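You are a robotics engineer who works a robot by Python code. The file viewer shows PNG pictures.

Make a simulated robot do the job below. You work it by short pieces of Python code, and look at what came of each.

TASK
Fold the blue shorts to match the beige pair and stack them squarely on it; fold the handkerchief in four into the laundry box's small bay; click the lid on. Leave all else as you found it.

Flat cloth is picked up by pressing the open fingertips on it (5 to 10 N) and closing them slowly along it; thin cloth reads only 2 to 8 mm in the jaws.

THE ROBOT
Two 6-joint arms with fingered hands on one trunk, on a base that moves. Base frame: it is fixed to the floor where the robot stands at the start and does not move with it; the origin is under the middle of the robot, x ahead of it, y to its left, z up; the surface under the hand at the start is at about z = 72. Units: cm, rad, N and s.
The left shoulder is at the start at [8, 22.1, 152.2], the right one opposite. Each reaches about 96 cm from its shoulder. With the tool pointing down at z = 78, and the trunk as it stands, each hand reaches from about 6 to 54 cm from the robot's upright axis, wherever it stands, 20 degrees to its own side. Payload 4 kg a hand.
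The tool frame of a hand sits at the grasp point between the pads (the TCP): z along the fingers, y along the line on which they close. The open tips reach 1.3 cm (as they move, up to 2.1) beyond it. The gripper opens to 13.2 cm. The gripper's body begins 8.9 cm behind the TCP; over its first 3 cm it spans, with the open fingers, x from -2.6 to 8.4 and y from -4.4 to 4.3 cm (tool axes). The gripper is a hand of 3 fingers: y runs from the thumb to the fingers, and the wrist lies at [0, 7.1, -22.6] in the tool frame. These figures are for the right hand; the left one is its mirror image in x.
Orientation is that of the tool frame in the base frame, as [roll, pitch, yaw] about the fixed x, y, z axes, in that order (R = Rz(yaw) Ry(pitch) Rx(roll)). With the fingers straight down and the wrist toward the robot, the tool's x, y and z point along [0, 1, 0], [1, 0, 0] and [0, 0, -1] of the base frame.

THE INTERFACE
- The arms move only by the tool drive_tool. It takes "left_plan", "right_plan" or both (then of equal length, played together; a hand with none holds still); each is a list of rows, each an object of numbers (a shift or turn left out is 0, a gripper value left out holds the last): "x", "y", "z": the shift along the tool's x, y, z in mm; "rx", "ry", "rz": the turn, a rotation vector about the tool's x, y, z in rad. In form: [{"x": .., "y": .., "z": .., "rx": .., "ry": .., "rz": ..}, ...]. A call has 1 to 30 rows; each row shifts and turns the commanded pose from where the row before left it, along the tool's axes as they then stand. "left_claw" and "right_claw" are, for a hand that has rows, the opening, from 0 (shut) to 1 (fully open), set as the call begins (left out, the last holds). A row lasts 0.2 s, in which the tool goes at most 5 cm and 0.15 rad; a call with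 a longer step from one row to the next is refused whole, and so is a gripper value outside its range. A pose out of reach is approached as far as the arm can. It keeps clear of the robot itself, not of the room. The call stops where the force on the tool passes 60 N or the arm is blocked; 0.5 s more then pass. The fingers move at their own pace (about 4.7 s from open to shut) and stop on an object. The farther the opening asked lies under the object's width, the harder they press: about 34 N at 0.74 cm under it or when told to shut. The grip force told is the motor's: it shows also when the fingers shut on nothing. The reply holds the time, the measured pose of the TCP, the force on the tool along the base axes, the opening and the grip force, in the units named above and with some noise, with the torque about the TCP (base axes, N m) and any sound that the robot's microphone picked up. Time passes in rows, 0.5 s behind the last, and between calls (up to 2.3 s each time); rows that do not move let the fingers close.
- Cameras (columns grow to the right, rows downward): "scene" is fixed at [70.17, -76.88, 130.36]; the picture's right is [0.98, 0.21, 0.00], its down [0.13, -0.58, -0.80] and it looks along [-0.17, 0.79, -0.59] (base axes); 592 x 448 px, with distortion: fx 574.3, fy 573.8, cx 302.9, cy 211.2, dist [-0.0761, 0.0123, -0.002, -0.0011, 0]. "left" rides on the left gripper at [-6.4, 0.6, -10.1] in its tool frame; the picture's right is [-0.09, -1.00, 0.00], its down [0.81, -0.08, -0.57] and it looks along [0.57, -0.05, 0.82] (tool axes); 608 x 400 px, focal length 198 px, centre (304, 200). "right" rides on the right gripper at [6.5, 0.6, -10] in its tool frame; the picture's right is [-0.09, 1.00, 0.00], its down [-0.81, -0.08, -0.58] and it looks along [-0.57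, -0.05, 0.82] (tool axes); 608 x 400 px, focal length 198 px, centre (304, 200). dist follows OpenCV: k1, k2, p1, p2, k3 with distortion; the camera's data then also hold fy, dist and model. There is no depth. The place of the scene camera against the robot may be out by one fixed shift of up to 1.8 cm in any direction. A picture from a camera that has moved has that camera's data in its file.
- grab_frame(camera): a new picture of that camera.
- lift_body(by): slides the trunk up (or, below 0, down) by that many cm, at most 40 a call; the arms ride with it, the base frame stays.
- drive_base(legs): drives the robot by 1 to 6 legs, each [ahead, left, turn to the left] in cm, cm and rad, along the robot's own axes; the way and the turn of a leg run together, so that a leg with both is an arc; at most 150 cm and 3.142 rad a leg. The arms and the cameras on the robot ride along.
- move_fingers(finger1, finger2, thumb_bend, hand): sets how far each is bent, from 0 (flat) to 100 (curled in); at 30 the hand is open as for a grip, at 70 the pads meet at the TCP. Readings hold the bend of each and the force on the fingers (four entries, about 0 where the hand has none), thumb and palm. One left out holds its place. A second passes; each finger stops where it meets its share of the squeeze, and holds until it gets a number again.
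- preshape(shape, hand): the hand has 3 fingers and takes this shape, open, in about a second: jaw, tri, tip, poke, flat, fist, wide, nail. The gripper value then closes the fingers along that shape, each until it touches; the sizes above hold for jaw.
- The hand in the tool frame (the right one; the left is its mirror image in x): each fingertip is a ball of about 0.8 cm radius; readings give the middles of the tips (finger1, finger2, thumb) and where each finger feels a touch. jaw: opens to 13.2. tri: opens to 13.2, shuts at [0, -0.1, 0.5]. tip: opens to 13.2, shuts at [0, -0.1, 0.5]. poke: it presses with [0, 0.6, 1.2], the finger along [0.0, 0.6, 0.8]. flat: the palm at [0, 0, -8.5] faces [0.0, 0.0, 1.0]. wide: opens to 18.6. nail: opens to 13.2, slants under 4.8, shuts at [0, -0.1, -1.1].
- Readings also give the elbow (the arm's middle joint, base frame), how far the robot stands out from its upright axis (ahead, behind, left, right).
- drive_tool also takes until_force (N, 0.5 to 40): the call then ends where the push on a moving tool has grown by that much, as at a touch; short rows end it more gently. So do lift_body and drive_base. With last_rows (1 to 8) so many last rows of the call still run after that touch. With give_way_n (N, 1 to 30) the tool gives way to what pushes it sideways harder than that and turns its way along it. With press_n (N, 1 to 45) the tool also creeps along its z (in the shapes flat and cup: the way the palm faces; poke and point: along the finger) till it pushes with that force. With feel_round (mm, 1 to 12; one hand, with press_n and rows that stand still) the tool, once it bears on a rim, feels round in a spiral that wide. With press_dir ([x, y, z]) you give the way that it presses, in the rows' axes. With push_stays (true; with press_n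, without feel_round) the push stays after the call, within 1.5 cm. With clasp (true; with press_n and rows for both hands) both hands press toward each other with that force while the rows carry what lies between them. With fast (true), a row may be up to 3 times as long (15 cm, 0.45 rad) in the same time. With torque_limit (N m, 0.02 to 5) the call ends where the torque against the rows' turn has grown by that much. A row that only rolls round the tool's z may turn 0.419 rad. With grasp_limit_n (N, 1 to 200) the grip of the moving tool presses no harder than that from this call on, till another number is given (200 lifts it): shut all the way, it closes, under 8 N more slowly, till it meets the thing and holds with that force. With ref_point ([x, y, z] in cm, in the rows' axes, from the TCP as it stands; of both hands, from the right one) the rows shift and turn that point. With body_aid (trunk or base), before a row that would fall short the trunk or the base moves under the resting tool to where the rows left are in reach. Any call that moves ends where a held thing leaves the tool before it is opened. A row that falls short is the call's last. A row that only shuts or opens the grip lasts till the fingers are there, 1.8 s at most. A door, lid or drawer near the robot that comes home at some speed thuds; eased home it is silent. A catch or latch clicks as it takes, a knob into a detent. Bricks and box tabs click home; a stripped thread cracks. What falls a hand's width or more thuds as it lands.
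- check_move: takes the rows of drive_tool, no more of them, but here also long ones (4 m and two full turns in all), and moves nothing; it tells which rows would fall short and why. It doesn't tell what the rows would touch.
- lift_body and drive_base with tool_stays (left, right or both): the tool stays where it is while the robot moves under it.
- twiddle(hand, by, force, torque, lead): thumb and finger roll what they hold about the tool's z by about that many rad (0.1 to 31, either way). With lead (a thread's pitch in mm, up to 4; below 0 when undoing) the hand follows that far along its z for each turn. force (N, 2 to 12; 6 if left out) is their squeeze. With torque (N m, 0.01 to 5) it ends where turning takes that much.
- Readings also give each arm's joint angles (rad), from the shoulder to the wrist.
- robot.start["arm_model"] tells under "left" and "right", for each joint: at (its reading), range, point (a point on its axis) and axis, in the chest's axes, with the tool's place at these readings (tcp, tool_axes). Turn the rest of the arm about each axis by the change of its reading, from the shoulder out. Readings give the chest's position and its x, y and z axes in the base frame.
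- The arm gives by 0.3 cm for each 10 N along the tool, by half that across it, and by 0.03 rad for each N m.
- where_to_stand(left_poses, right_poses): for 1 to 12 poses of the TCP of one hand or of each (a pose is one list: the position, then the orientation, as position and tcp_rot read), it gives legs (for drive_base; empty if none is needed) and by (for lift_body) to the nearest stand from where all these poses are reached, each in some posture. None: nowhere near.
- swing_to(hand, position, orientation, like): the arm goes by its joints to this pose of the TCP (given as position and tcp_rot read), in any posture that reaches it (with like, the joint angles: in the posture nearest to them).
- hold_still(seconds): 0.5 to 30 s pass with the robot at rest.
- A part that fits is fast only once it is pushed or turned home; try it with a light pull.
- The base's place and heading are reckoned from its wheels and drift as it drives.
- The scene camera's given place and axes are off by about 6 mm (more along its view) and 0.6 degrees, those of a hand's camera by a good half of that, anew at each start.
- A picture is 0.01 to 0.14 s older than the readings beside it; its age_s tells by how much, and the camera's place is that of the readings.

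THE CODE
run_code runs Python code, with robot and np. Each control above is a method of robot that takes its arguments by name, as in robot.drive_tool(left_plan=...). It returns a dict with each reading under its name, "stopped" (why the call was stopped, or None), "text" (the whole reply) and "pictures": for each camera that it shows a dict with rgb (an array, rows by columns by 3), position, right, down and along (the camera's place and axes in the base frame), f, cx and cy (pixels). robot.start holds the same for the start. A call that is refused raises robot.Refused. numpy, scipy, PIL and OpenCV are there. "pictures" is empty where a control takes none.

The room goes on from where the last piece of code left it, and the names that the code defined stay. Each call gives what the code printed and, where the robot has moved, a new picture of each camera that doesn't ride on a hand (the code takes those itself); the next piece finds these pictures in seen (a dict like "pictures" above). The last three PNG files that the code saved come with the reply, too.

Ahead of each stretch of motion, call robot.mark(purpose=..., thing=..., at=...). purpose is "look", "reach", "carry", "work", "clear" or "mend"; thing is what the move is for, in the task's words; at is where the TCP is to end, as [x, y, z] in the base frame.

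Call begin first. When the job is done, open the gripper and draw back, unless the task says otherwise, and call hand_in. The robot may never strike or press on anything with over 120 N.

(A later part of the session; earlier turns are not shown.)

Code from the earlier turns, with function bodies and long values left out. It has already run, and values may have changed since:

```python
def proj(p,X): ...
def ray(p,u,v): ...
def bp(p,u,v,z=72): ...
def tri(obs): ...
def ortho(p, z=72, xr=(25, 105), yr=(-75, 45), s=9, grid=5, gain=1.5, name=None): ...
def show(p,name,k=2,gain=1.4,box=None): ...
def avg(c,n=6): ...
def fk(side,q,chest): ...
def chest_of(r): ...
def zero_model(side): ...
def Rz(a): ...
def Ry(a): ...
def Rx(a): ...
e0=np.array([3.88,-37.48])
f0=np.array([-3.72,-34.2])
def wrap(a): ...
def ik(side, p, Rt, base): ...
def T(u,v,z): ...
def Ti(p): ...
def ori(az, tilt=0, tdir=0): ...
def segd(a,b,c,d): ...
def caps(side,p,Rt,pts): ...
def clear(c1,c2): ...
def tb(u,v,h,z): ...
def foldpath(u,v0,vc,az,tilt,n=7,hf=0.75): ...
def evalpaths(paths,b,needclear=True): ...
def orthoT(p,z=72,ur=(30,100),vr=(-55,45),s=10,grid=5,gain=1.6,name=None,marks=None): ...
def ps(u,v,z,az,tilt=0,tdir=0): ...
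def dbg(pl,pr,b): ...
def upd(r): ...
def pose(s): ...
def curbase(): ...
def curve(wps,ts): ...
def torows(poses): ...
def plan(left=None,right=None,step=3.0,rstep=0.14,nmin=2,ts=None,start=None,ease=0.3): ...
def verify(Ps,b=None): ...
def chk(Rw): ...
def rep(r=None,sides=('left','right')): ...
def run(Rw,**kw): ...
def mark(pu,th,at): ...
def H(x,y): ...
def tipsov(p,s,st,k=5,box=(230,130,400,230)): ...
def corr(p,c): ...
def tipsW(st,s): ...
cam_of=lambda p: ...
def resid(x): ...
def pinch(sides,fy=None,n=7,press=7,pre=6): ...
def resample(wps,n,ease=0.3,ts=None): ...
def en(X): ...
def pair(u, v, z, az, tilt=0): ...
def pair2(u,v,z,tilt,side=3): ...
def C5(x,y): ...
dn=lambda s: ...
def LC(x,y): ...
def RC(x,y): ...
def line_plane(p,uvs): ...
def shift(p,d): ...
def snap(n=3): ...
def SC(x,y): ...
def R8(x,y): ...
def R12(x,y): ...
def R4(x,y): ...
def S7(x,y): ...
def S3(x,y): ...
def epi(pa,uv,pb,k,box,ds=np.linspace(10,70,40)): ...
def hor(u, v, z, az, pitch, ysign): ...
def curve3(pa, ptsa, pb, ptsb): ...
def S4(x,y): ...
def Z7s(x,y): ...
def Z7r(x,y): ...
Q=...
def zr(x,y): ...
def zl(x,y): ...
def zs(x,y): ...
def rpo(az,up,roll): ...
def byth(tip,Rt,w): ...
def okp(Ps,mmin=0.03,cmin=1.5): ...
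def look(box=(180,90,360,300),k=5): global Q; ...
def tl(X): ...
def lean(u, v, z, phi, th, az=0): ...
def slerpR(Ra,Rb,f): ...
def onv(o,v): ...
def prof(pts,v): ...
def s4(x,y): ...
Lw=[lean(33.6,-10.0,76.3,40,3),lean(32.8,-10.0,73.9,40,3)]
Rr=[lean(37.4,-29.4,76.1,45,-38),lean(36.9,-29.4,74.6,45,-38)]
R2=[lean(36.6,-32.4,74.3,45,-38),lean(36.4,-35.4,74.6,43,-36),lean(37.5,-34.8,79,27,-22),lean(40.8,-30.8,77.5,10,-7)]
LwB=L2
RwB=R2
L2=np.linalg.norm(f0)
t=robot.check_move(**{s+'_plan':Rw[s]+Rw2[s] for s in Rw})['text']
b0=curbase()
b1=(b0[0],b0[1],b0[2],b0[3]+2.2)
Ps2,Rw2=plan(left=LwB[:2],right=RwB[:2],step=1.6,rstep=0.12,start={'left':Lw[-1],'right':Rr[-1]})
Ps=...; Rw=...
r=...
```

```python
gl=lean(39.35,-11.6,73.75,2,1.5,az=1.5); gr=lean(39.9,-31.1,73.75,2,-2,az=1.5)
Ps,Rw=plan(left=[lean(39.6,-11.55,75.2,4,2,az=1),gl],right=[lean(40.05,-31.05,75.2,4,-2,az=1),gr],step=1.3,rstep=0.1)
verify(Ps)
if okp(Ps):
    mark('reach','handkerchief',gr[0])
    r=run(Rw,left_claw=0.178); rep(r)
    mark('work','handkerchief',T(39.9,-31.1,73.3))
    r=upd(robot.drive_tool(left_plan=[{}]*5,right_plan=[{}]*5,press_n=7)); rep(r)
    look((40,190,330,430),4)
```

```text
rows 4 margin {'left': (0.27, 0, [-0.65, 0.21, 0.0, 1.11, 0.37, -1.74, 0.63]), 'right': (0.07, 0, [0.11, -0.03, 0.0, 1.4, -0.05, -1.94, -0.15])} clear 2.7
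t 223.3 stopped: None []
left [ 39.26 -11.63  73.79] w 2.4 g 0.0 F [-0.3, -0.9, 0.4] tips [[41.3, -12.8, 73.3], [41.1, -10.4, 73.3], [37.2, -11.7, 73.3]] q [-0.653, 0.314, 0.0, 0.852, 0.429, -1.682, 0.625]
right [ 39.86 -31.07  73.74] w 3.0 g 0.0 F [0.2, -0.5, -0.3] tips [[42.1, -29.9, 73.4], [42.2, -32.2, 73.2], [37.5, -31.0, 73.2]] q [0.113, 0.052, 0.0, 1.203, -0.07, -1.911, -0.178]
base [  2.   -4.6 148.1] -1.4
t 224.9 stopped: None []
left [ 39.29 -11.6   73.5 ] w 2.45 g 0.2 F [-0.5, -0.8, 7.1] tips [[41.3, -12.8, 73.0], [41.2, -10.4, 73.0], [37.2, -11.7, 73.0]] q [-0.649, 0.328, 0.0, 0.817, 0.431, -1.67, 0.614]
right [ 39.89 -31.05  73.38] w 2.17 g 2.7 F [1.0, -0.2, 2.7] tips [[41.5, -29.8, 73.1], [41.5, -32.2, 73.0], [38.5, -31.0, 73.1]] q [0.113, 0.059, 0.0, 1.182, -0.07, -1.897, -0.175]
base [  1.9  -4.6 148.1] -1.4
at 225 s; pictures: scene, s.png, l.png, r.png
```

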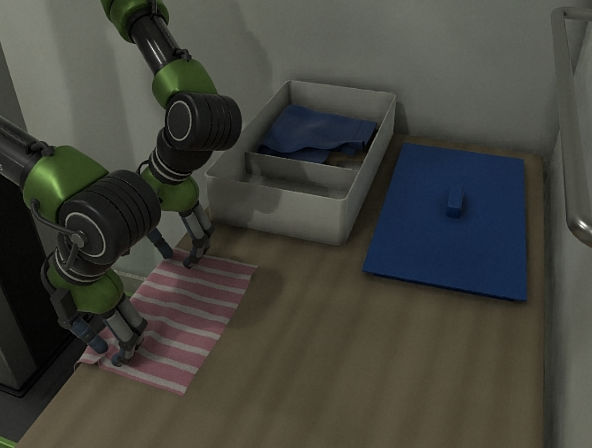

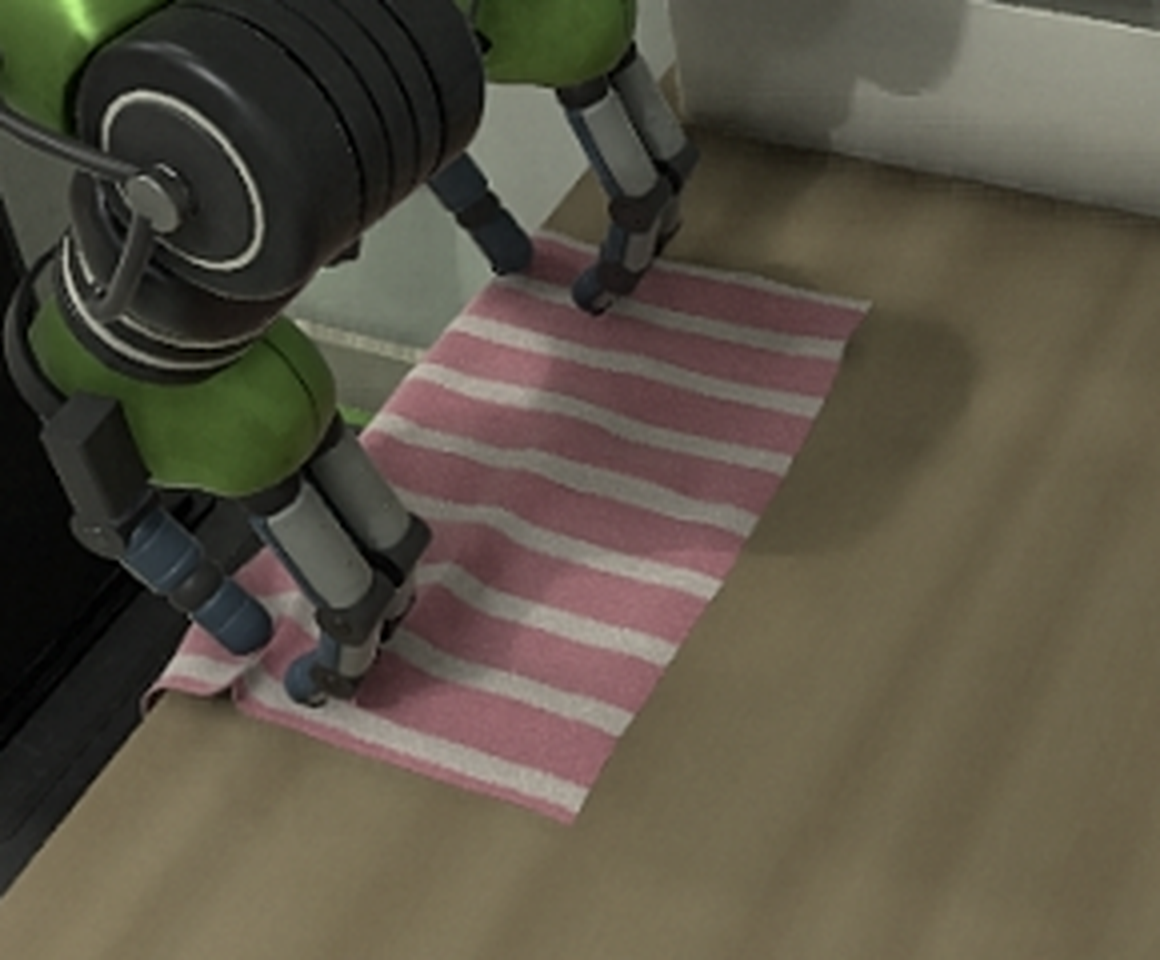

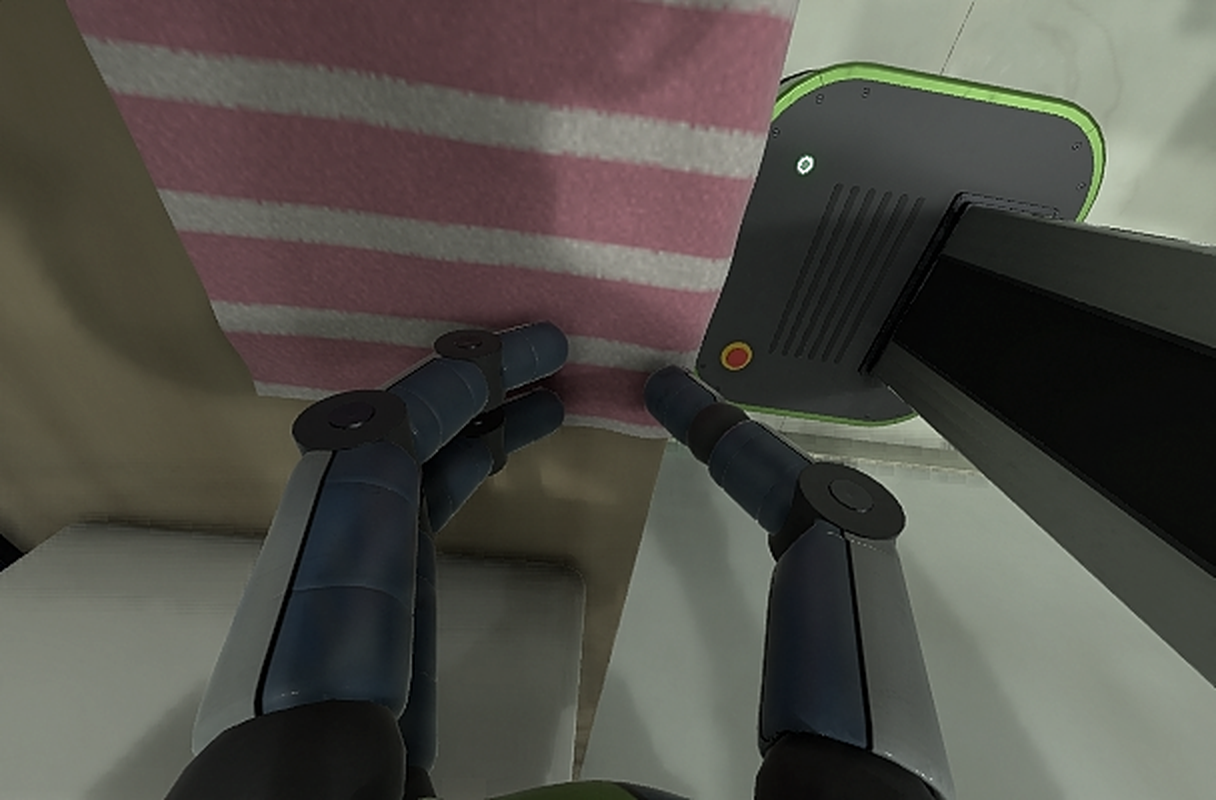

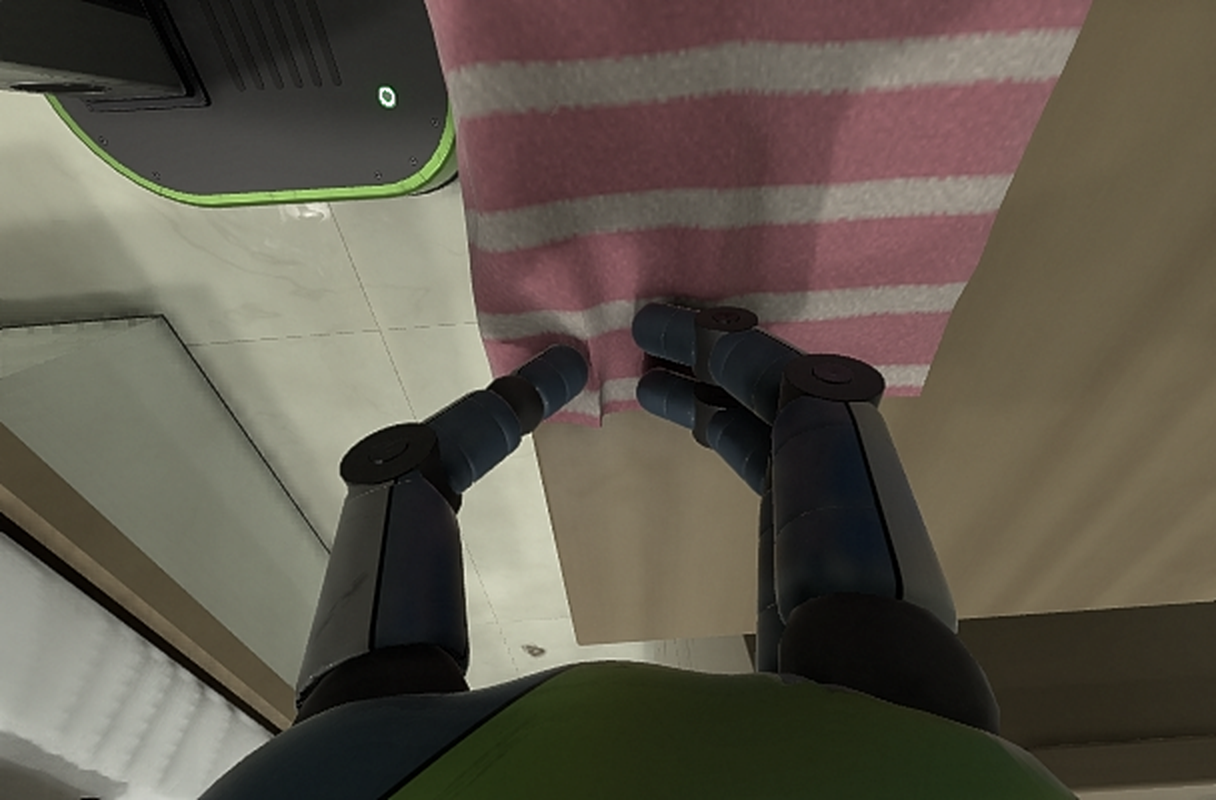

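```python
r=upd(robot.drive_tool(left_plan=[{}]*7,right_plan=[{}]*7,left_claw=0,right_claw=0,press_n=7)); rep(r)
look((40,190,330,430),4)
```

```text
t 229.6 stopped: None []
left [ 39.35 -11.66  73.32] w 0.3 g 34.4 F [1.4, 0.0, 7.3] tips [[39.0, -12.9, 73.1], [39.1, -10.4, 73.1], [38.1, -11.6, 73.3]] q [-0.651, 0.333, 0.0, 0.805, 0.429, -1.658, 0.613]
right [ 39.95 -31.04  73.11] w 1.15 g 33.9 F [0.1, 0.6, 7.2] tips [[40.4, -29.8, 73.1], [40.6, -32.2, 72.9], [39.6, -31.1, 73.3]] q [0.112, 0.066, 0.0, 1.164, -0.07, -1.887, -0.175]
base [  1.9  -4.5 148.1] -1.4
at 230 s; pictures: scene, s.png, l.png, r.png
```

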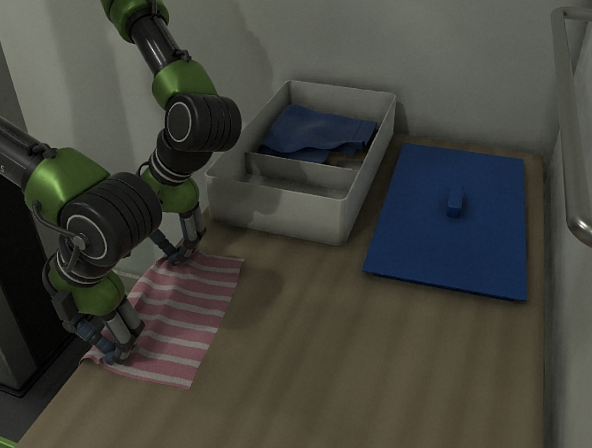

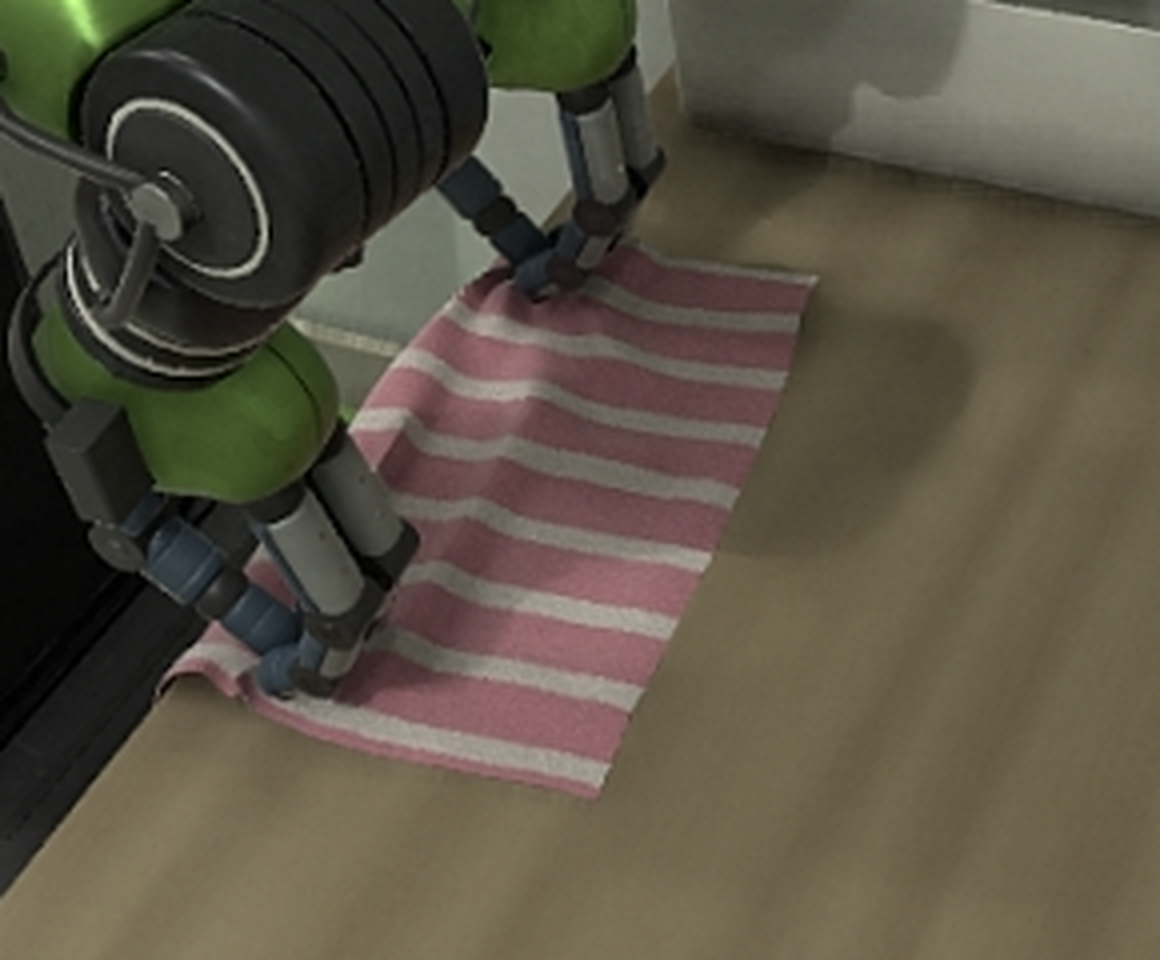

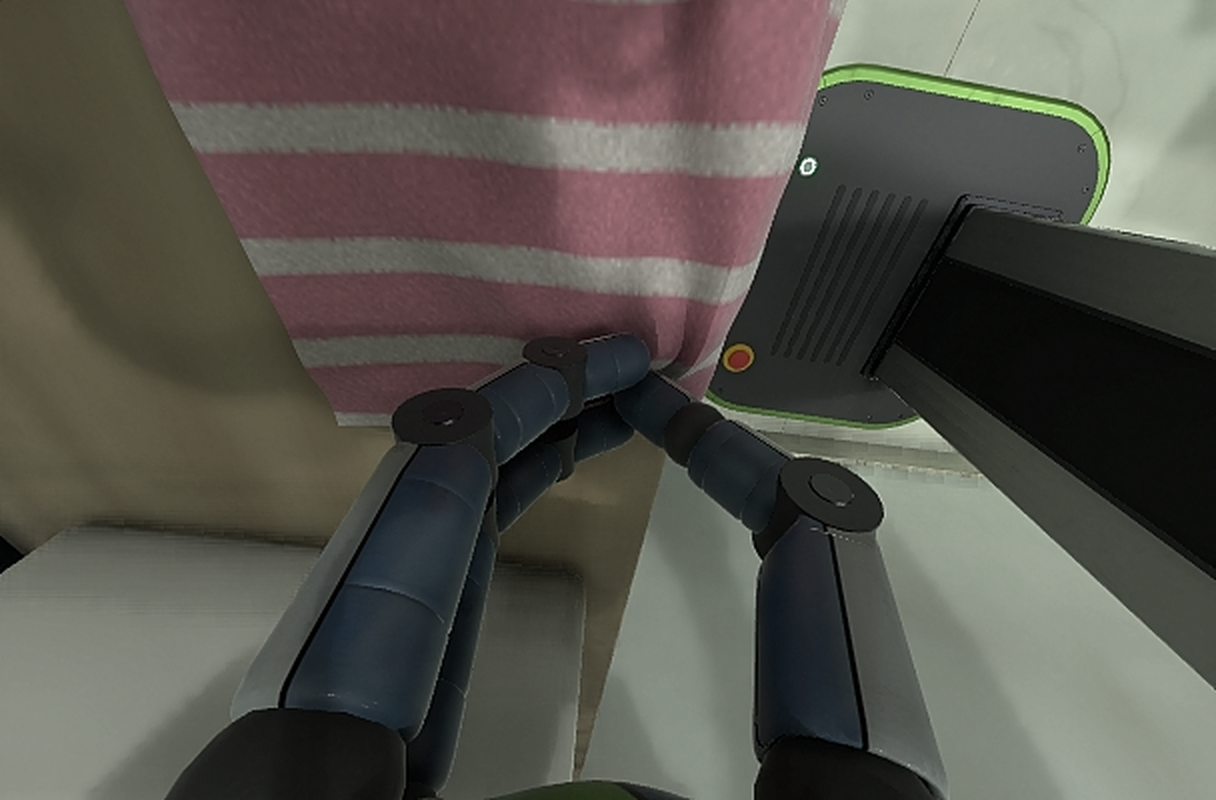

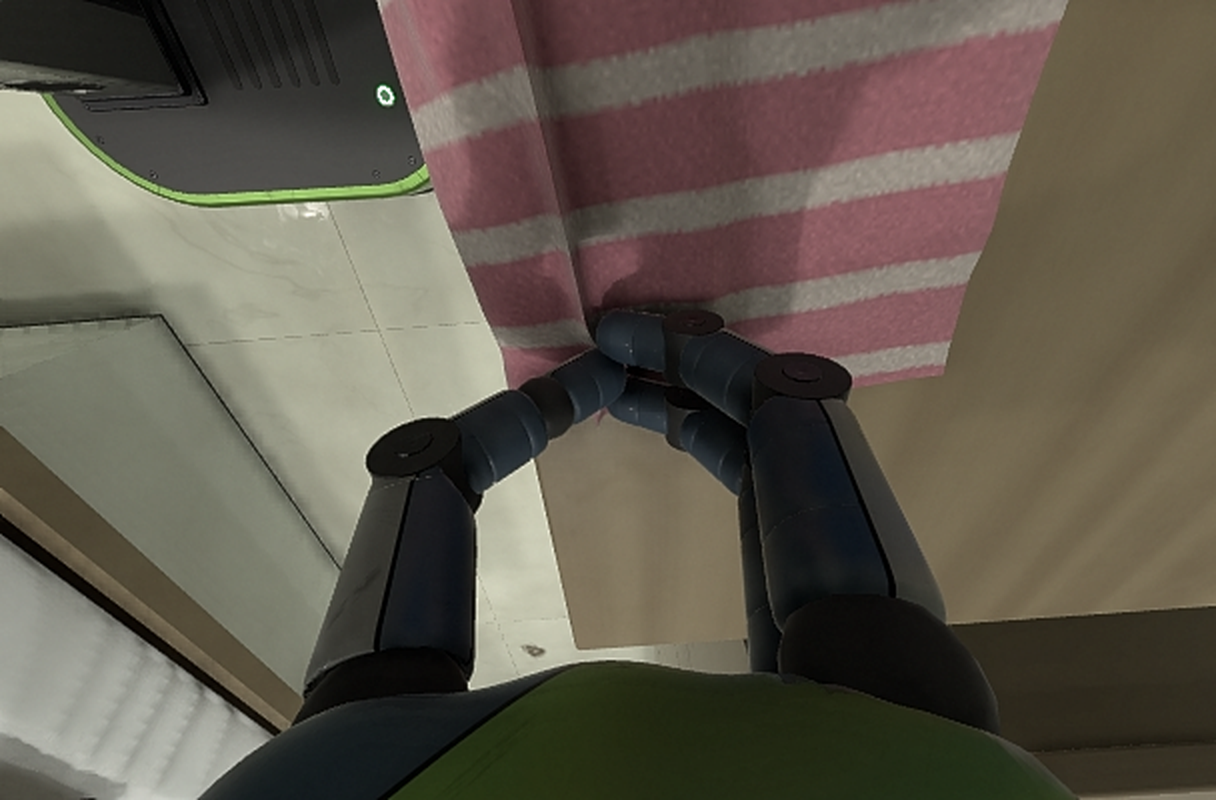

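```python
gl=lean(39.8,-11.6,76.6,9,1.5,az=1.5); gr=lean(40.4,-31.1,76.6,9,-2,az=1.5)
Ps,Rw=plan(left=[gl],right=[gr],step=0.9,rstep=0.06)
verify(Ps)
mark('work','handkerchief',T(46,-31,86))
r=run(Rw); rep(r)
look((40,190,330,430),4)
```

```text
rows 5 margin {'left': (0.3, 5, [-0.68, 0.21, 0.0, 1.11, 0.37, -1.71, 0.7]), 'right': (0.1, 4, [0.12, -0.02, 0.0, 1.37, -0.07, -1.9, -0.19])} clear 2.7
t 231.3 stopped: None []
left [ 39.77 -11.54  76.31] w 0.2 g 33.7 F [-0.2, -1.6, -1.1] tips [[39.2, -12.8, 76.2], [39.5, -10.3, 76.1], [38.9, -11.5, 76.2]] q [-0.688, 0.197, 0.0, 1.119, 0.37, -1.707, 0.705]
right [ 40.37 -31.09  76.35] w 0.8 g 33.9 F [1.1, 1.0, 0.0] tips [[40.8, -29.9, 76.3], [40.9, -32.3, 76.2], [40.0, -31.1, 76.4]] q [0.12, -0.044, 0.0, 1.408, -0.066, -1.904, -0.195]
base [  2.   -4.6 148.1] -1.4
at 231 s; pictures: scene, s.png, l.png, r.png
```

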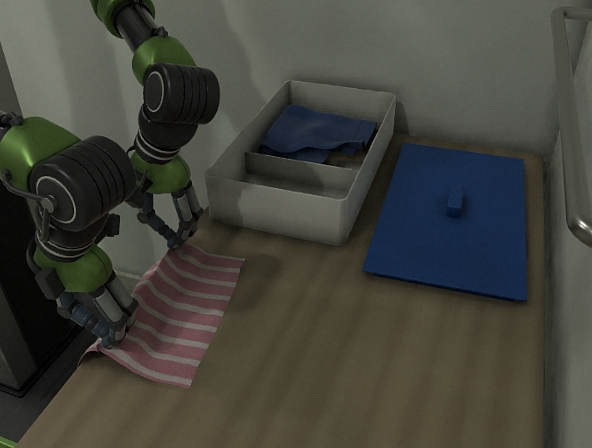

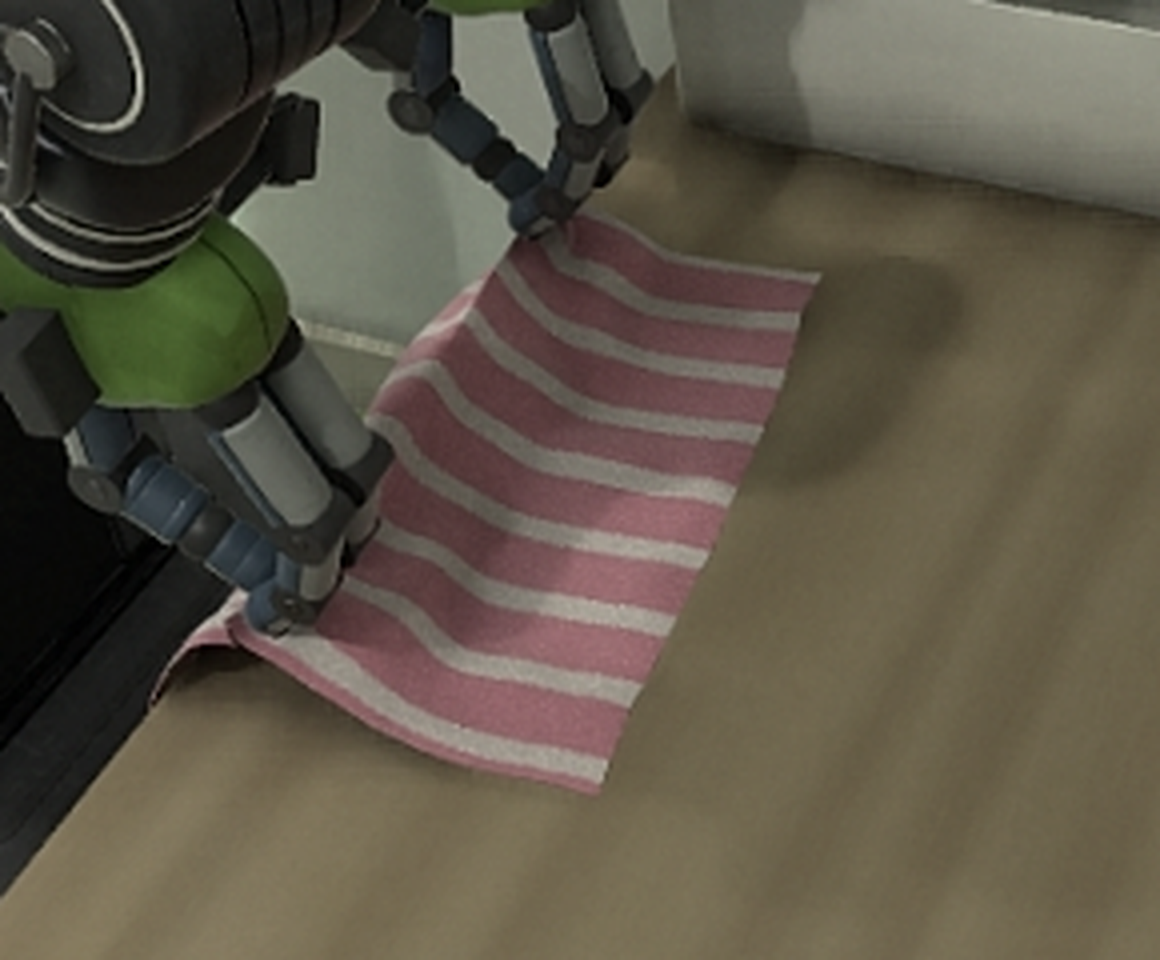

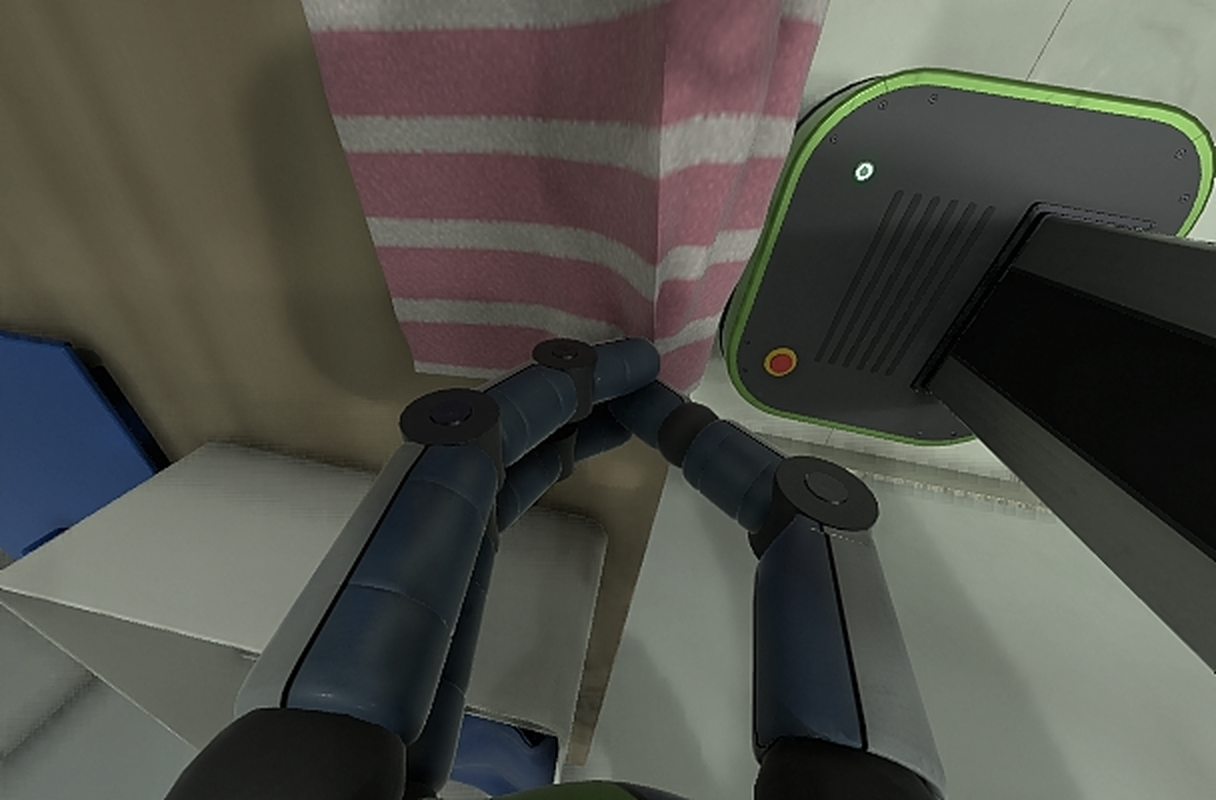

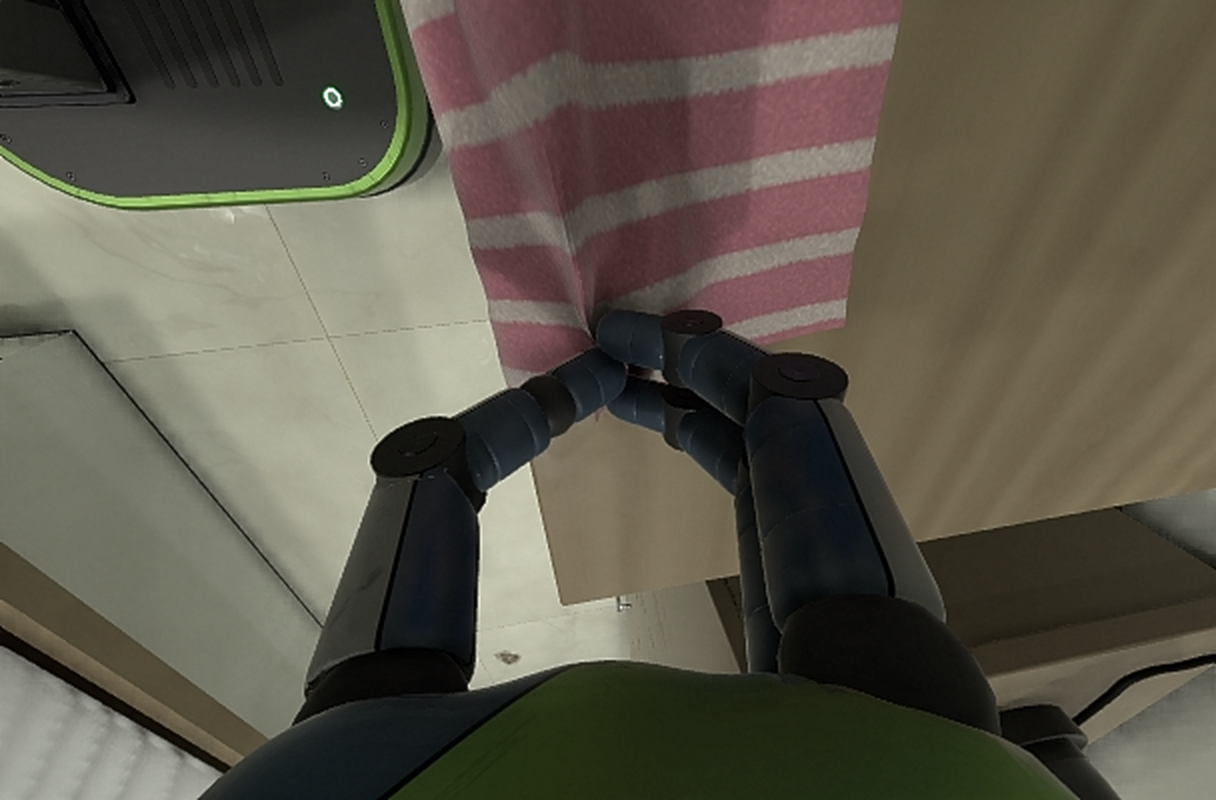

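```python
Lw=[lean(42,-11.5,82,22,2,az=1),lean(47.5,-11.4,86.3,31,2),lean(54.3,-11.3,87,32,2)]
Rr=[lean(42.8,-31.1,82,22,-2,az=1),lean(48.3,-31.1,86.3,31,-2),lean(55,-31.1,87,32,-2)]
Ps,Rw=plan(left=Lw,right=Rr,step=2.0,rstep=0.1,ease=0.6)
verify(Ps); t=robot.check_move(**{s+'_plan':x for s,x in Rw.items()})['text']; print(t)
if t.startswith('every row') and okp(Ps):
    mark('work','handkerchief',Rr[-1][0])
    r=run(Rw); rep(r)
    look((150,150,350,380),4)
```

```text
rows 15 margin {'left': (0.27, 8, [-0.71, 0.09, 0.0, 1.51, 0.16, -1.74, 0.74]), 'right': (0.11, 2, [0.12, -0.08, 0.0, 1.49, -0.06, -1.9, -0.2])} clear 2.8
every row is in reach
left fingertips at the last pose, as now bent (base frame): [[52.2, -17.6, 86.6], [52.9, -15.3, 86.6], [52.2, -16.4, 86.5]]
right fingertips at the last pose, as now bent (base frame): [[52.3, -35.2, 87.1], [52.1, -37.5, 87.1], [51.4, -36.3, 86.9]]
t 235.0 stopped: None []
left [ 54.31 -11.28  87.02] w 0.2 g 33.8 F [-0.2, -1.3, -1.2] tips [[53.8, -12.5, 86.7], [54.2, -10.1, 86.7], [53.6, -11.2, 86.6]] q [-0.611, 0.248, 0.0, 1.356, 0.105, -1.703, 0.63]
right [ 55.   -31.06  86.98] w 0.7 g 34.4 F [2.0, 2.7, -0.1] tips [[55.5, -29.9, 87.1], [55.5, -32.2, 87.1], [54.7, -31.0, 86.9]] q [0.101, 0.047, 0.0, 1.609, 0.007, -1.798, -0.147]
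base [  2.   -4.6 148.1] -1.4
at 235 s; pictures: scene, s.png, l.png, r.png
```

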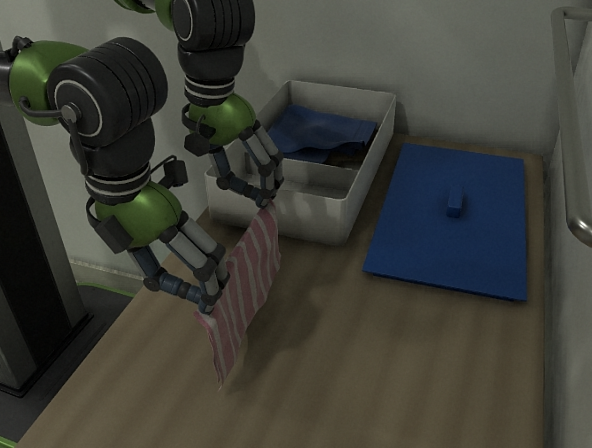

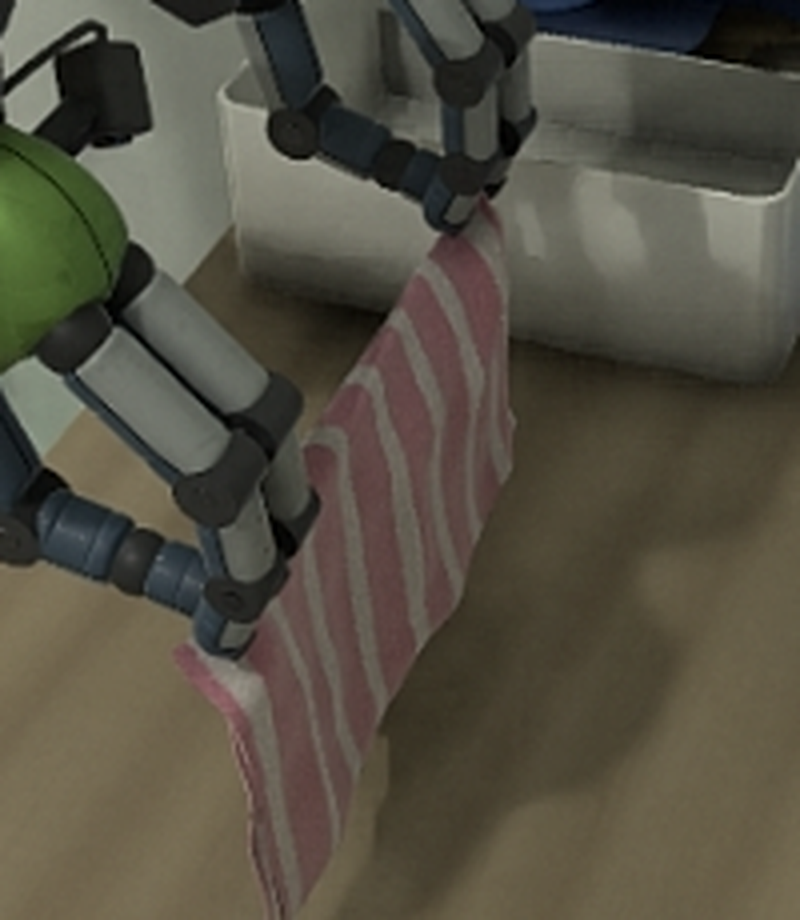

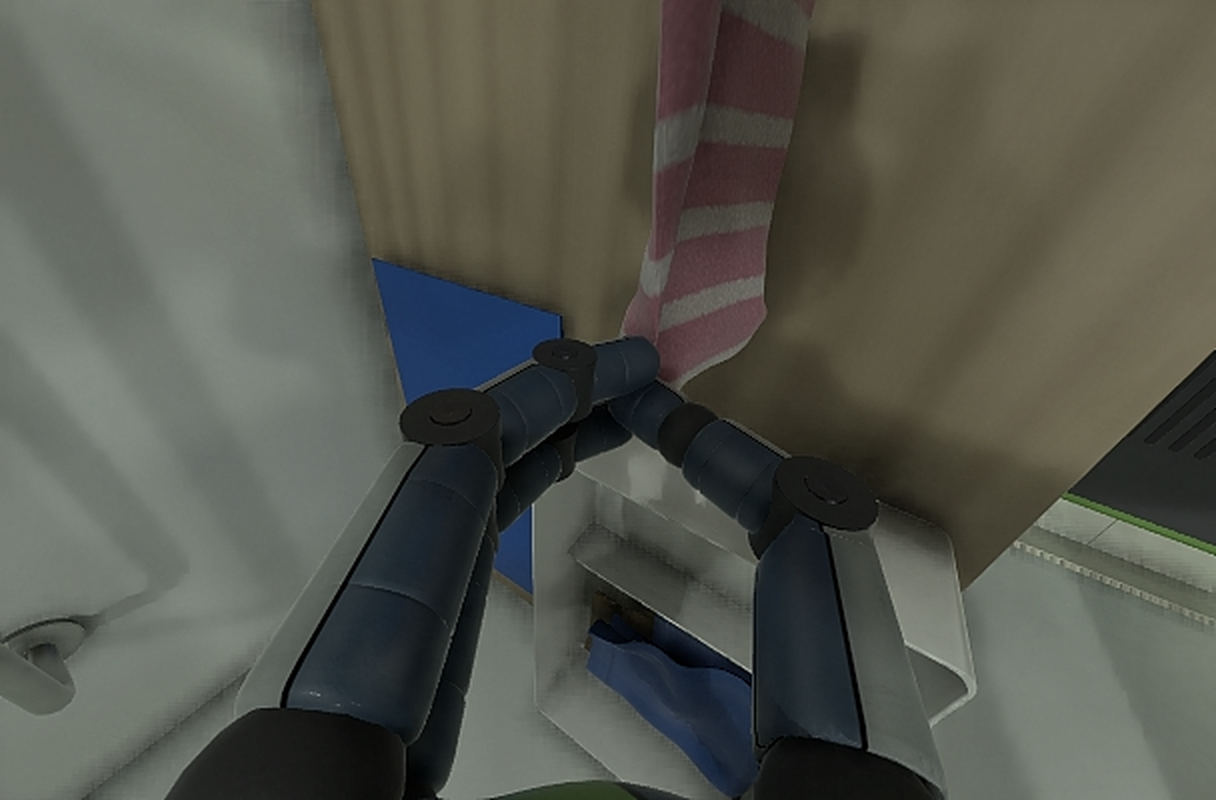

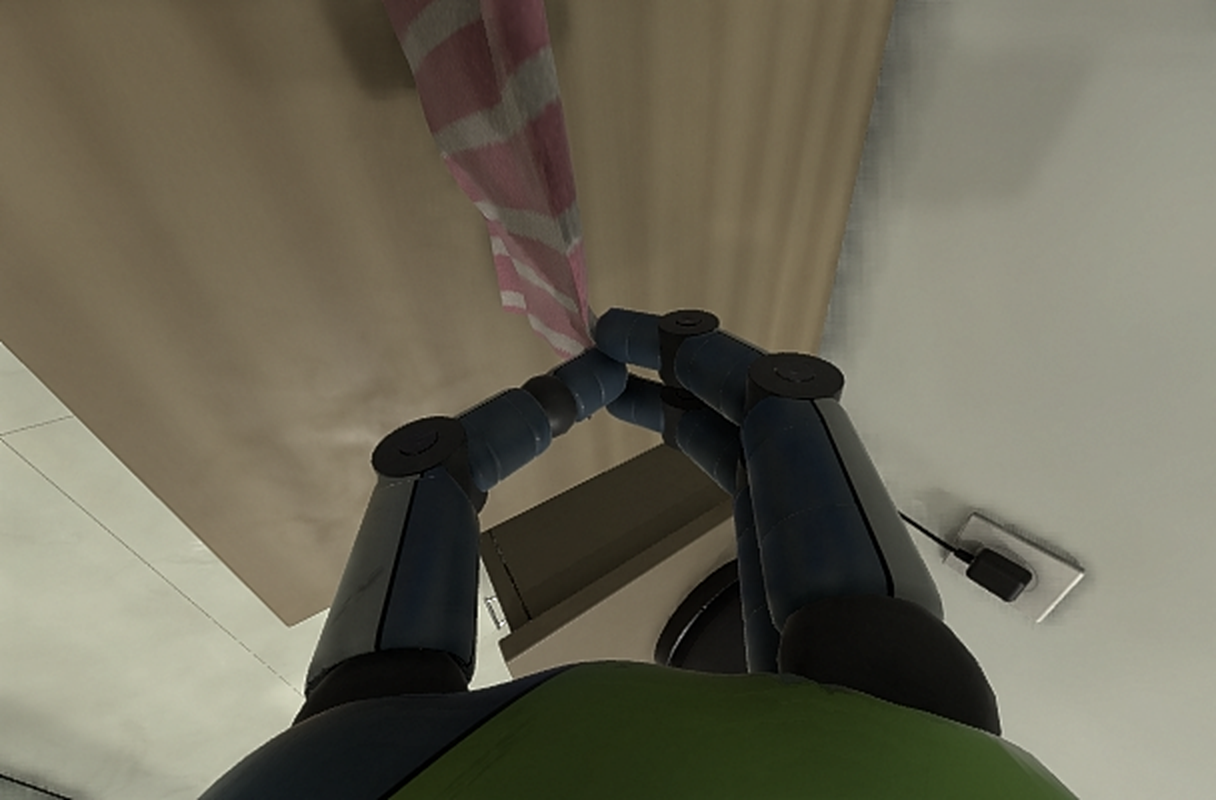

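```python
show(Q['scene'],'s0.png',10,1.6,(190,300,260,400))
P_=[(53,85.4,30),(49.5,82.8,27),(46,79.5,22),(43,76.2,17),(41.2,74.1,14)]
Lw=[lean(u-0.3,-11.3,z,p,2) for u,z,p in P_]; Rr=[lean(u+0.4,-31.1,z,p,-2) for u,z,p in P_]
Ps,Rw=plan(left=Lw,right=Rr,step=1.7,rstep=0.08,ease=0.5)
verify(Ps); t=robot.check_move(**{s+'_plan':x for s,x in Rw.items()})['text']; print(t)
if t.startswith('every row') and okp(Ps):
    mark('work','handkerchief',Rr[-1][0])
    r=run(Rw); rep(r)
    look((60,210,300,430),4)
```

```text
rows 15 margin {'left': (0.31, 0, [-0.61, 0.25, 0.0, 1.34, 0.1, -1.7, 0.63]), 'right': (0.21, 0, [0.1, 0.05, 0.0, 1.6, 0.01, -1.79, -0.15])} clear 3.0
every row is in reach
left fingertips at the last pose, as now bent (base frame): [[38.8, -16.4, 73.8], [39.5, -14.0, 73.7], [38.8, -15.1, 73.8]]
right fingertips at the last pose, as now bent (base frame): [[39.0, -33.8, 74.1], [38.8, -36.2, 74.0], [38.1, -35.0, 74.1]]
t 239.1 stopped: None []
left [ 40.96 -11.3   74.04] w 0.2 g 33.6 F [0.1, -1.3, 0.2] tips [[40.3, -12.5, 73.9], [40.8, -10.1, 73.8], [40.1, -11.3, 73.8]] q [-0.695, 0.194, 0.0, 1.058, 0.311, -1.576, 0.651]
right [ 41.63 -31.08  74.13] w 0.7 g 33.9 F [0.6, 1.2, 0.5] tips [[42.1, -29.9, 74.1], [42.1, -32.3, 74.1], [41.3, -31.0, 74.1]] q [0.127, -0.047, 0.0, 1.351, -0.037, -1.752, -0.161]
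base [  2.   -4.6 148.1] -1.4
at 239 s; pictures: scene, s.png, l.png, r.png
```

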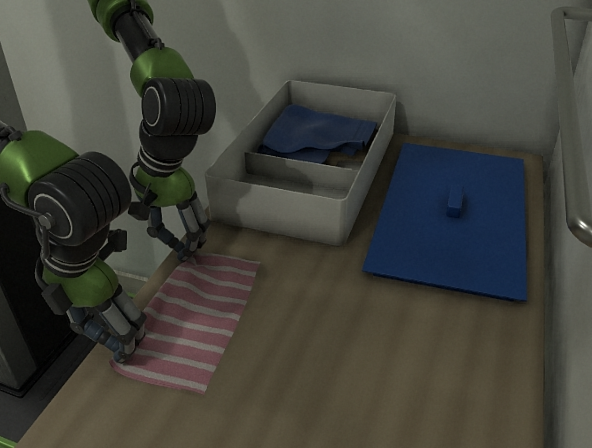

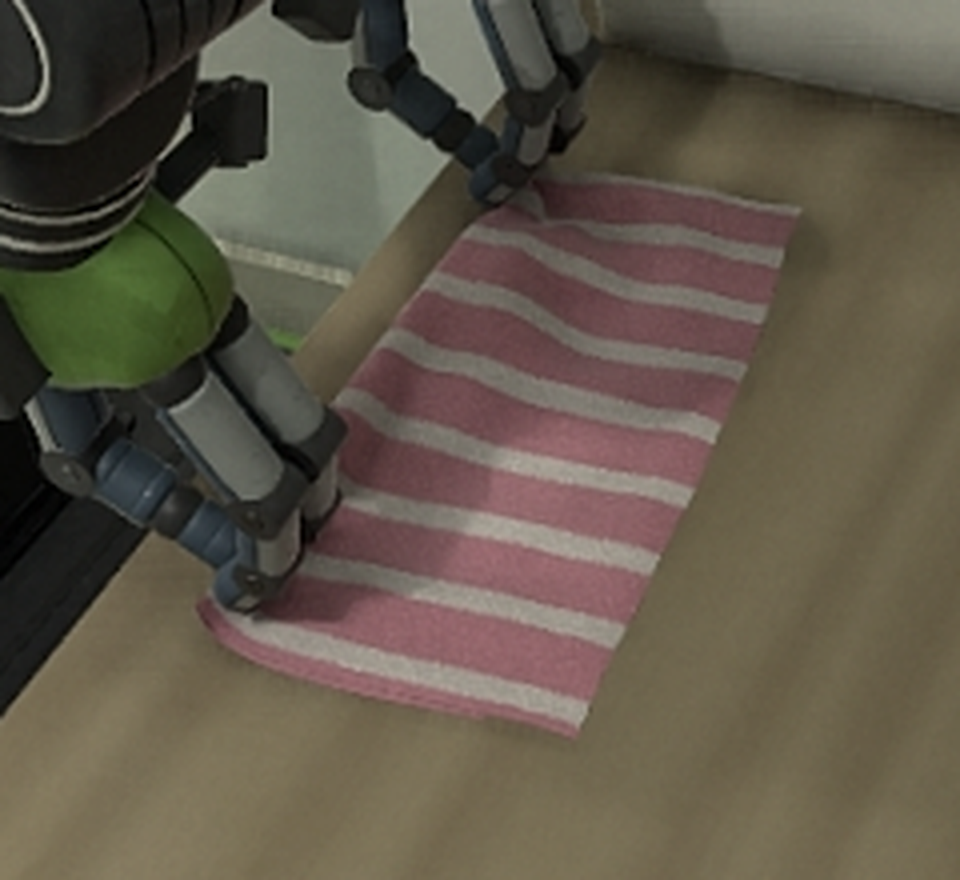

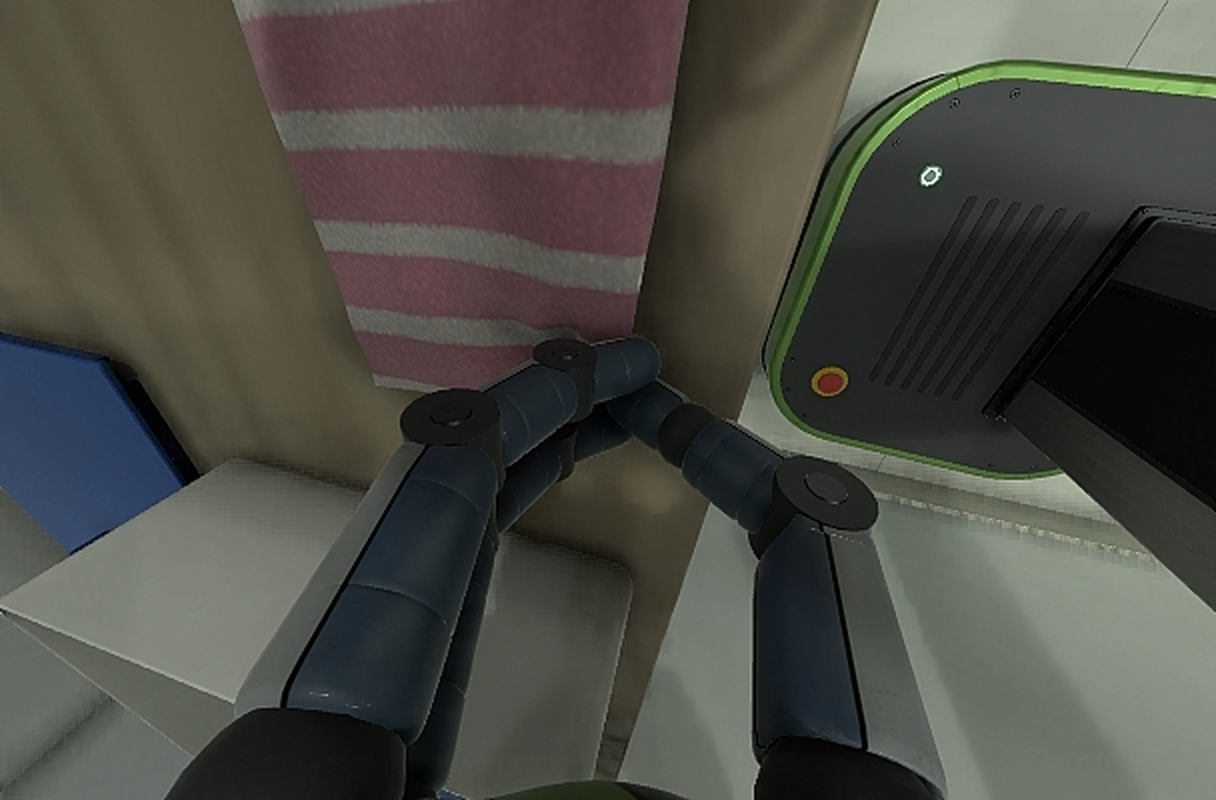

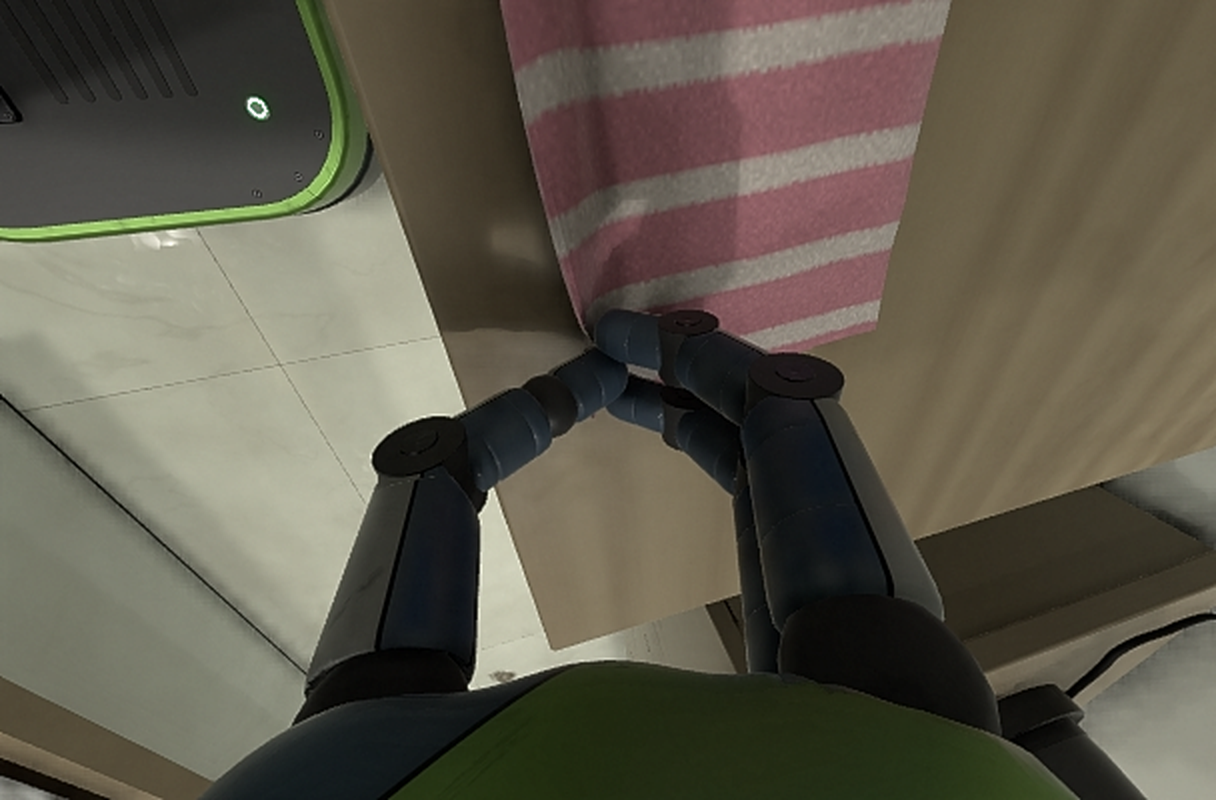

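```python
Q=snap(8)
show(Q['scene'],'s.png',10,1.5,(105,335,225,405))
show(Q['scene'],'s2.png',10,1.5,(170,240,280,310))
def s4(x,y): return (Q['scene'],60+x/4-.5,210+y/4-.5)
print('open edge',[np.round(Ti(bp(*s4(*p),72.4)),1).tolist() for p in [(801,211),(745,370),(692,494),(624,634),(577,738)]])
print([np.round(Ti(bp(Q['right'],*H(*p),72.4)),1).tolist() for p in [(876,329),(916,140)]],[np.round(Ti(bp(Q['left'],*H(*p),72.4)),1).tolist() for p in [(375,387),(280,130)]])
```

```text
open edge [[51.4, -8.5, 72.4], [52.5, -17.0, 72.4], [53.0, -22.8, 72.4], [53.3, -28.8, 72.4], [53.6, -32.8, 72.4]]
[[53.4, -32.6, 72.4], [52.8, -25.9, 72.4]] [[51.0, -8.4, 72.4], [52.0, -17.2, 72.4]]
at 239 s; pictures: s.png, s2.png
```

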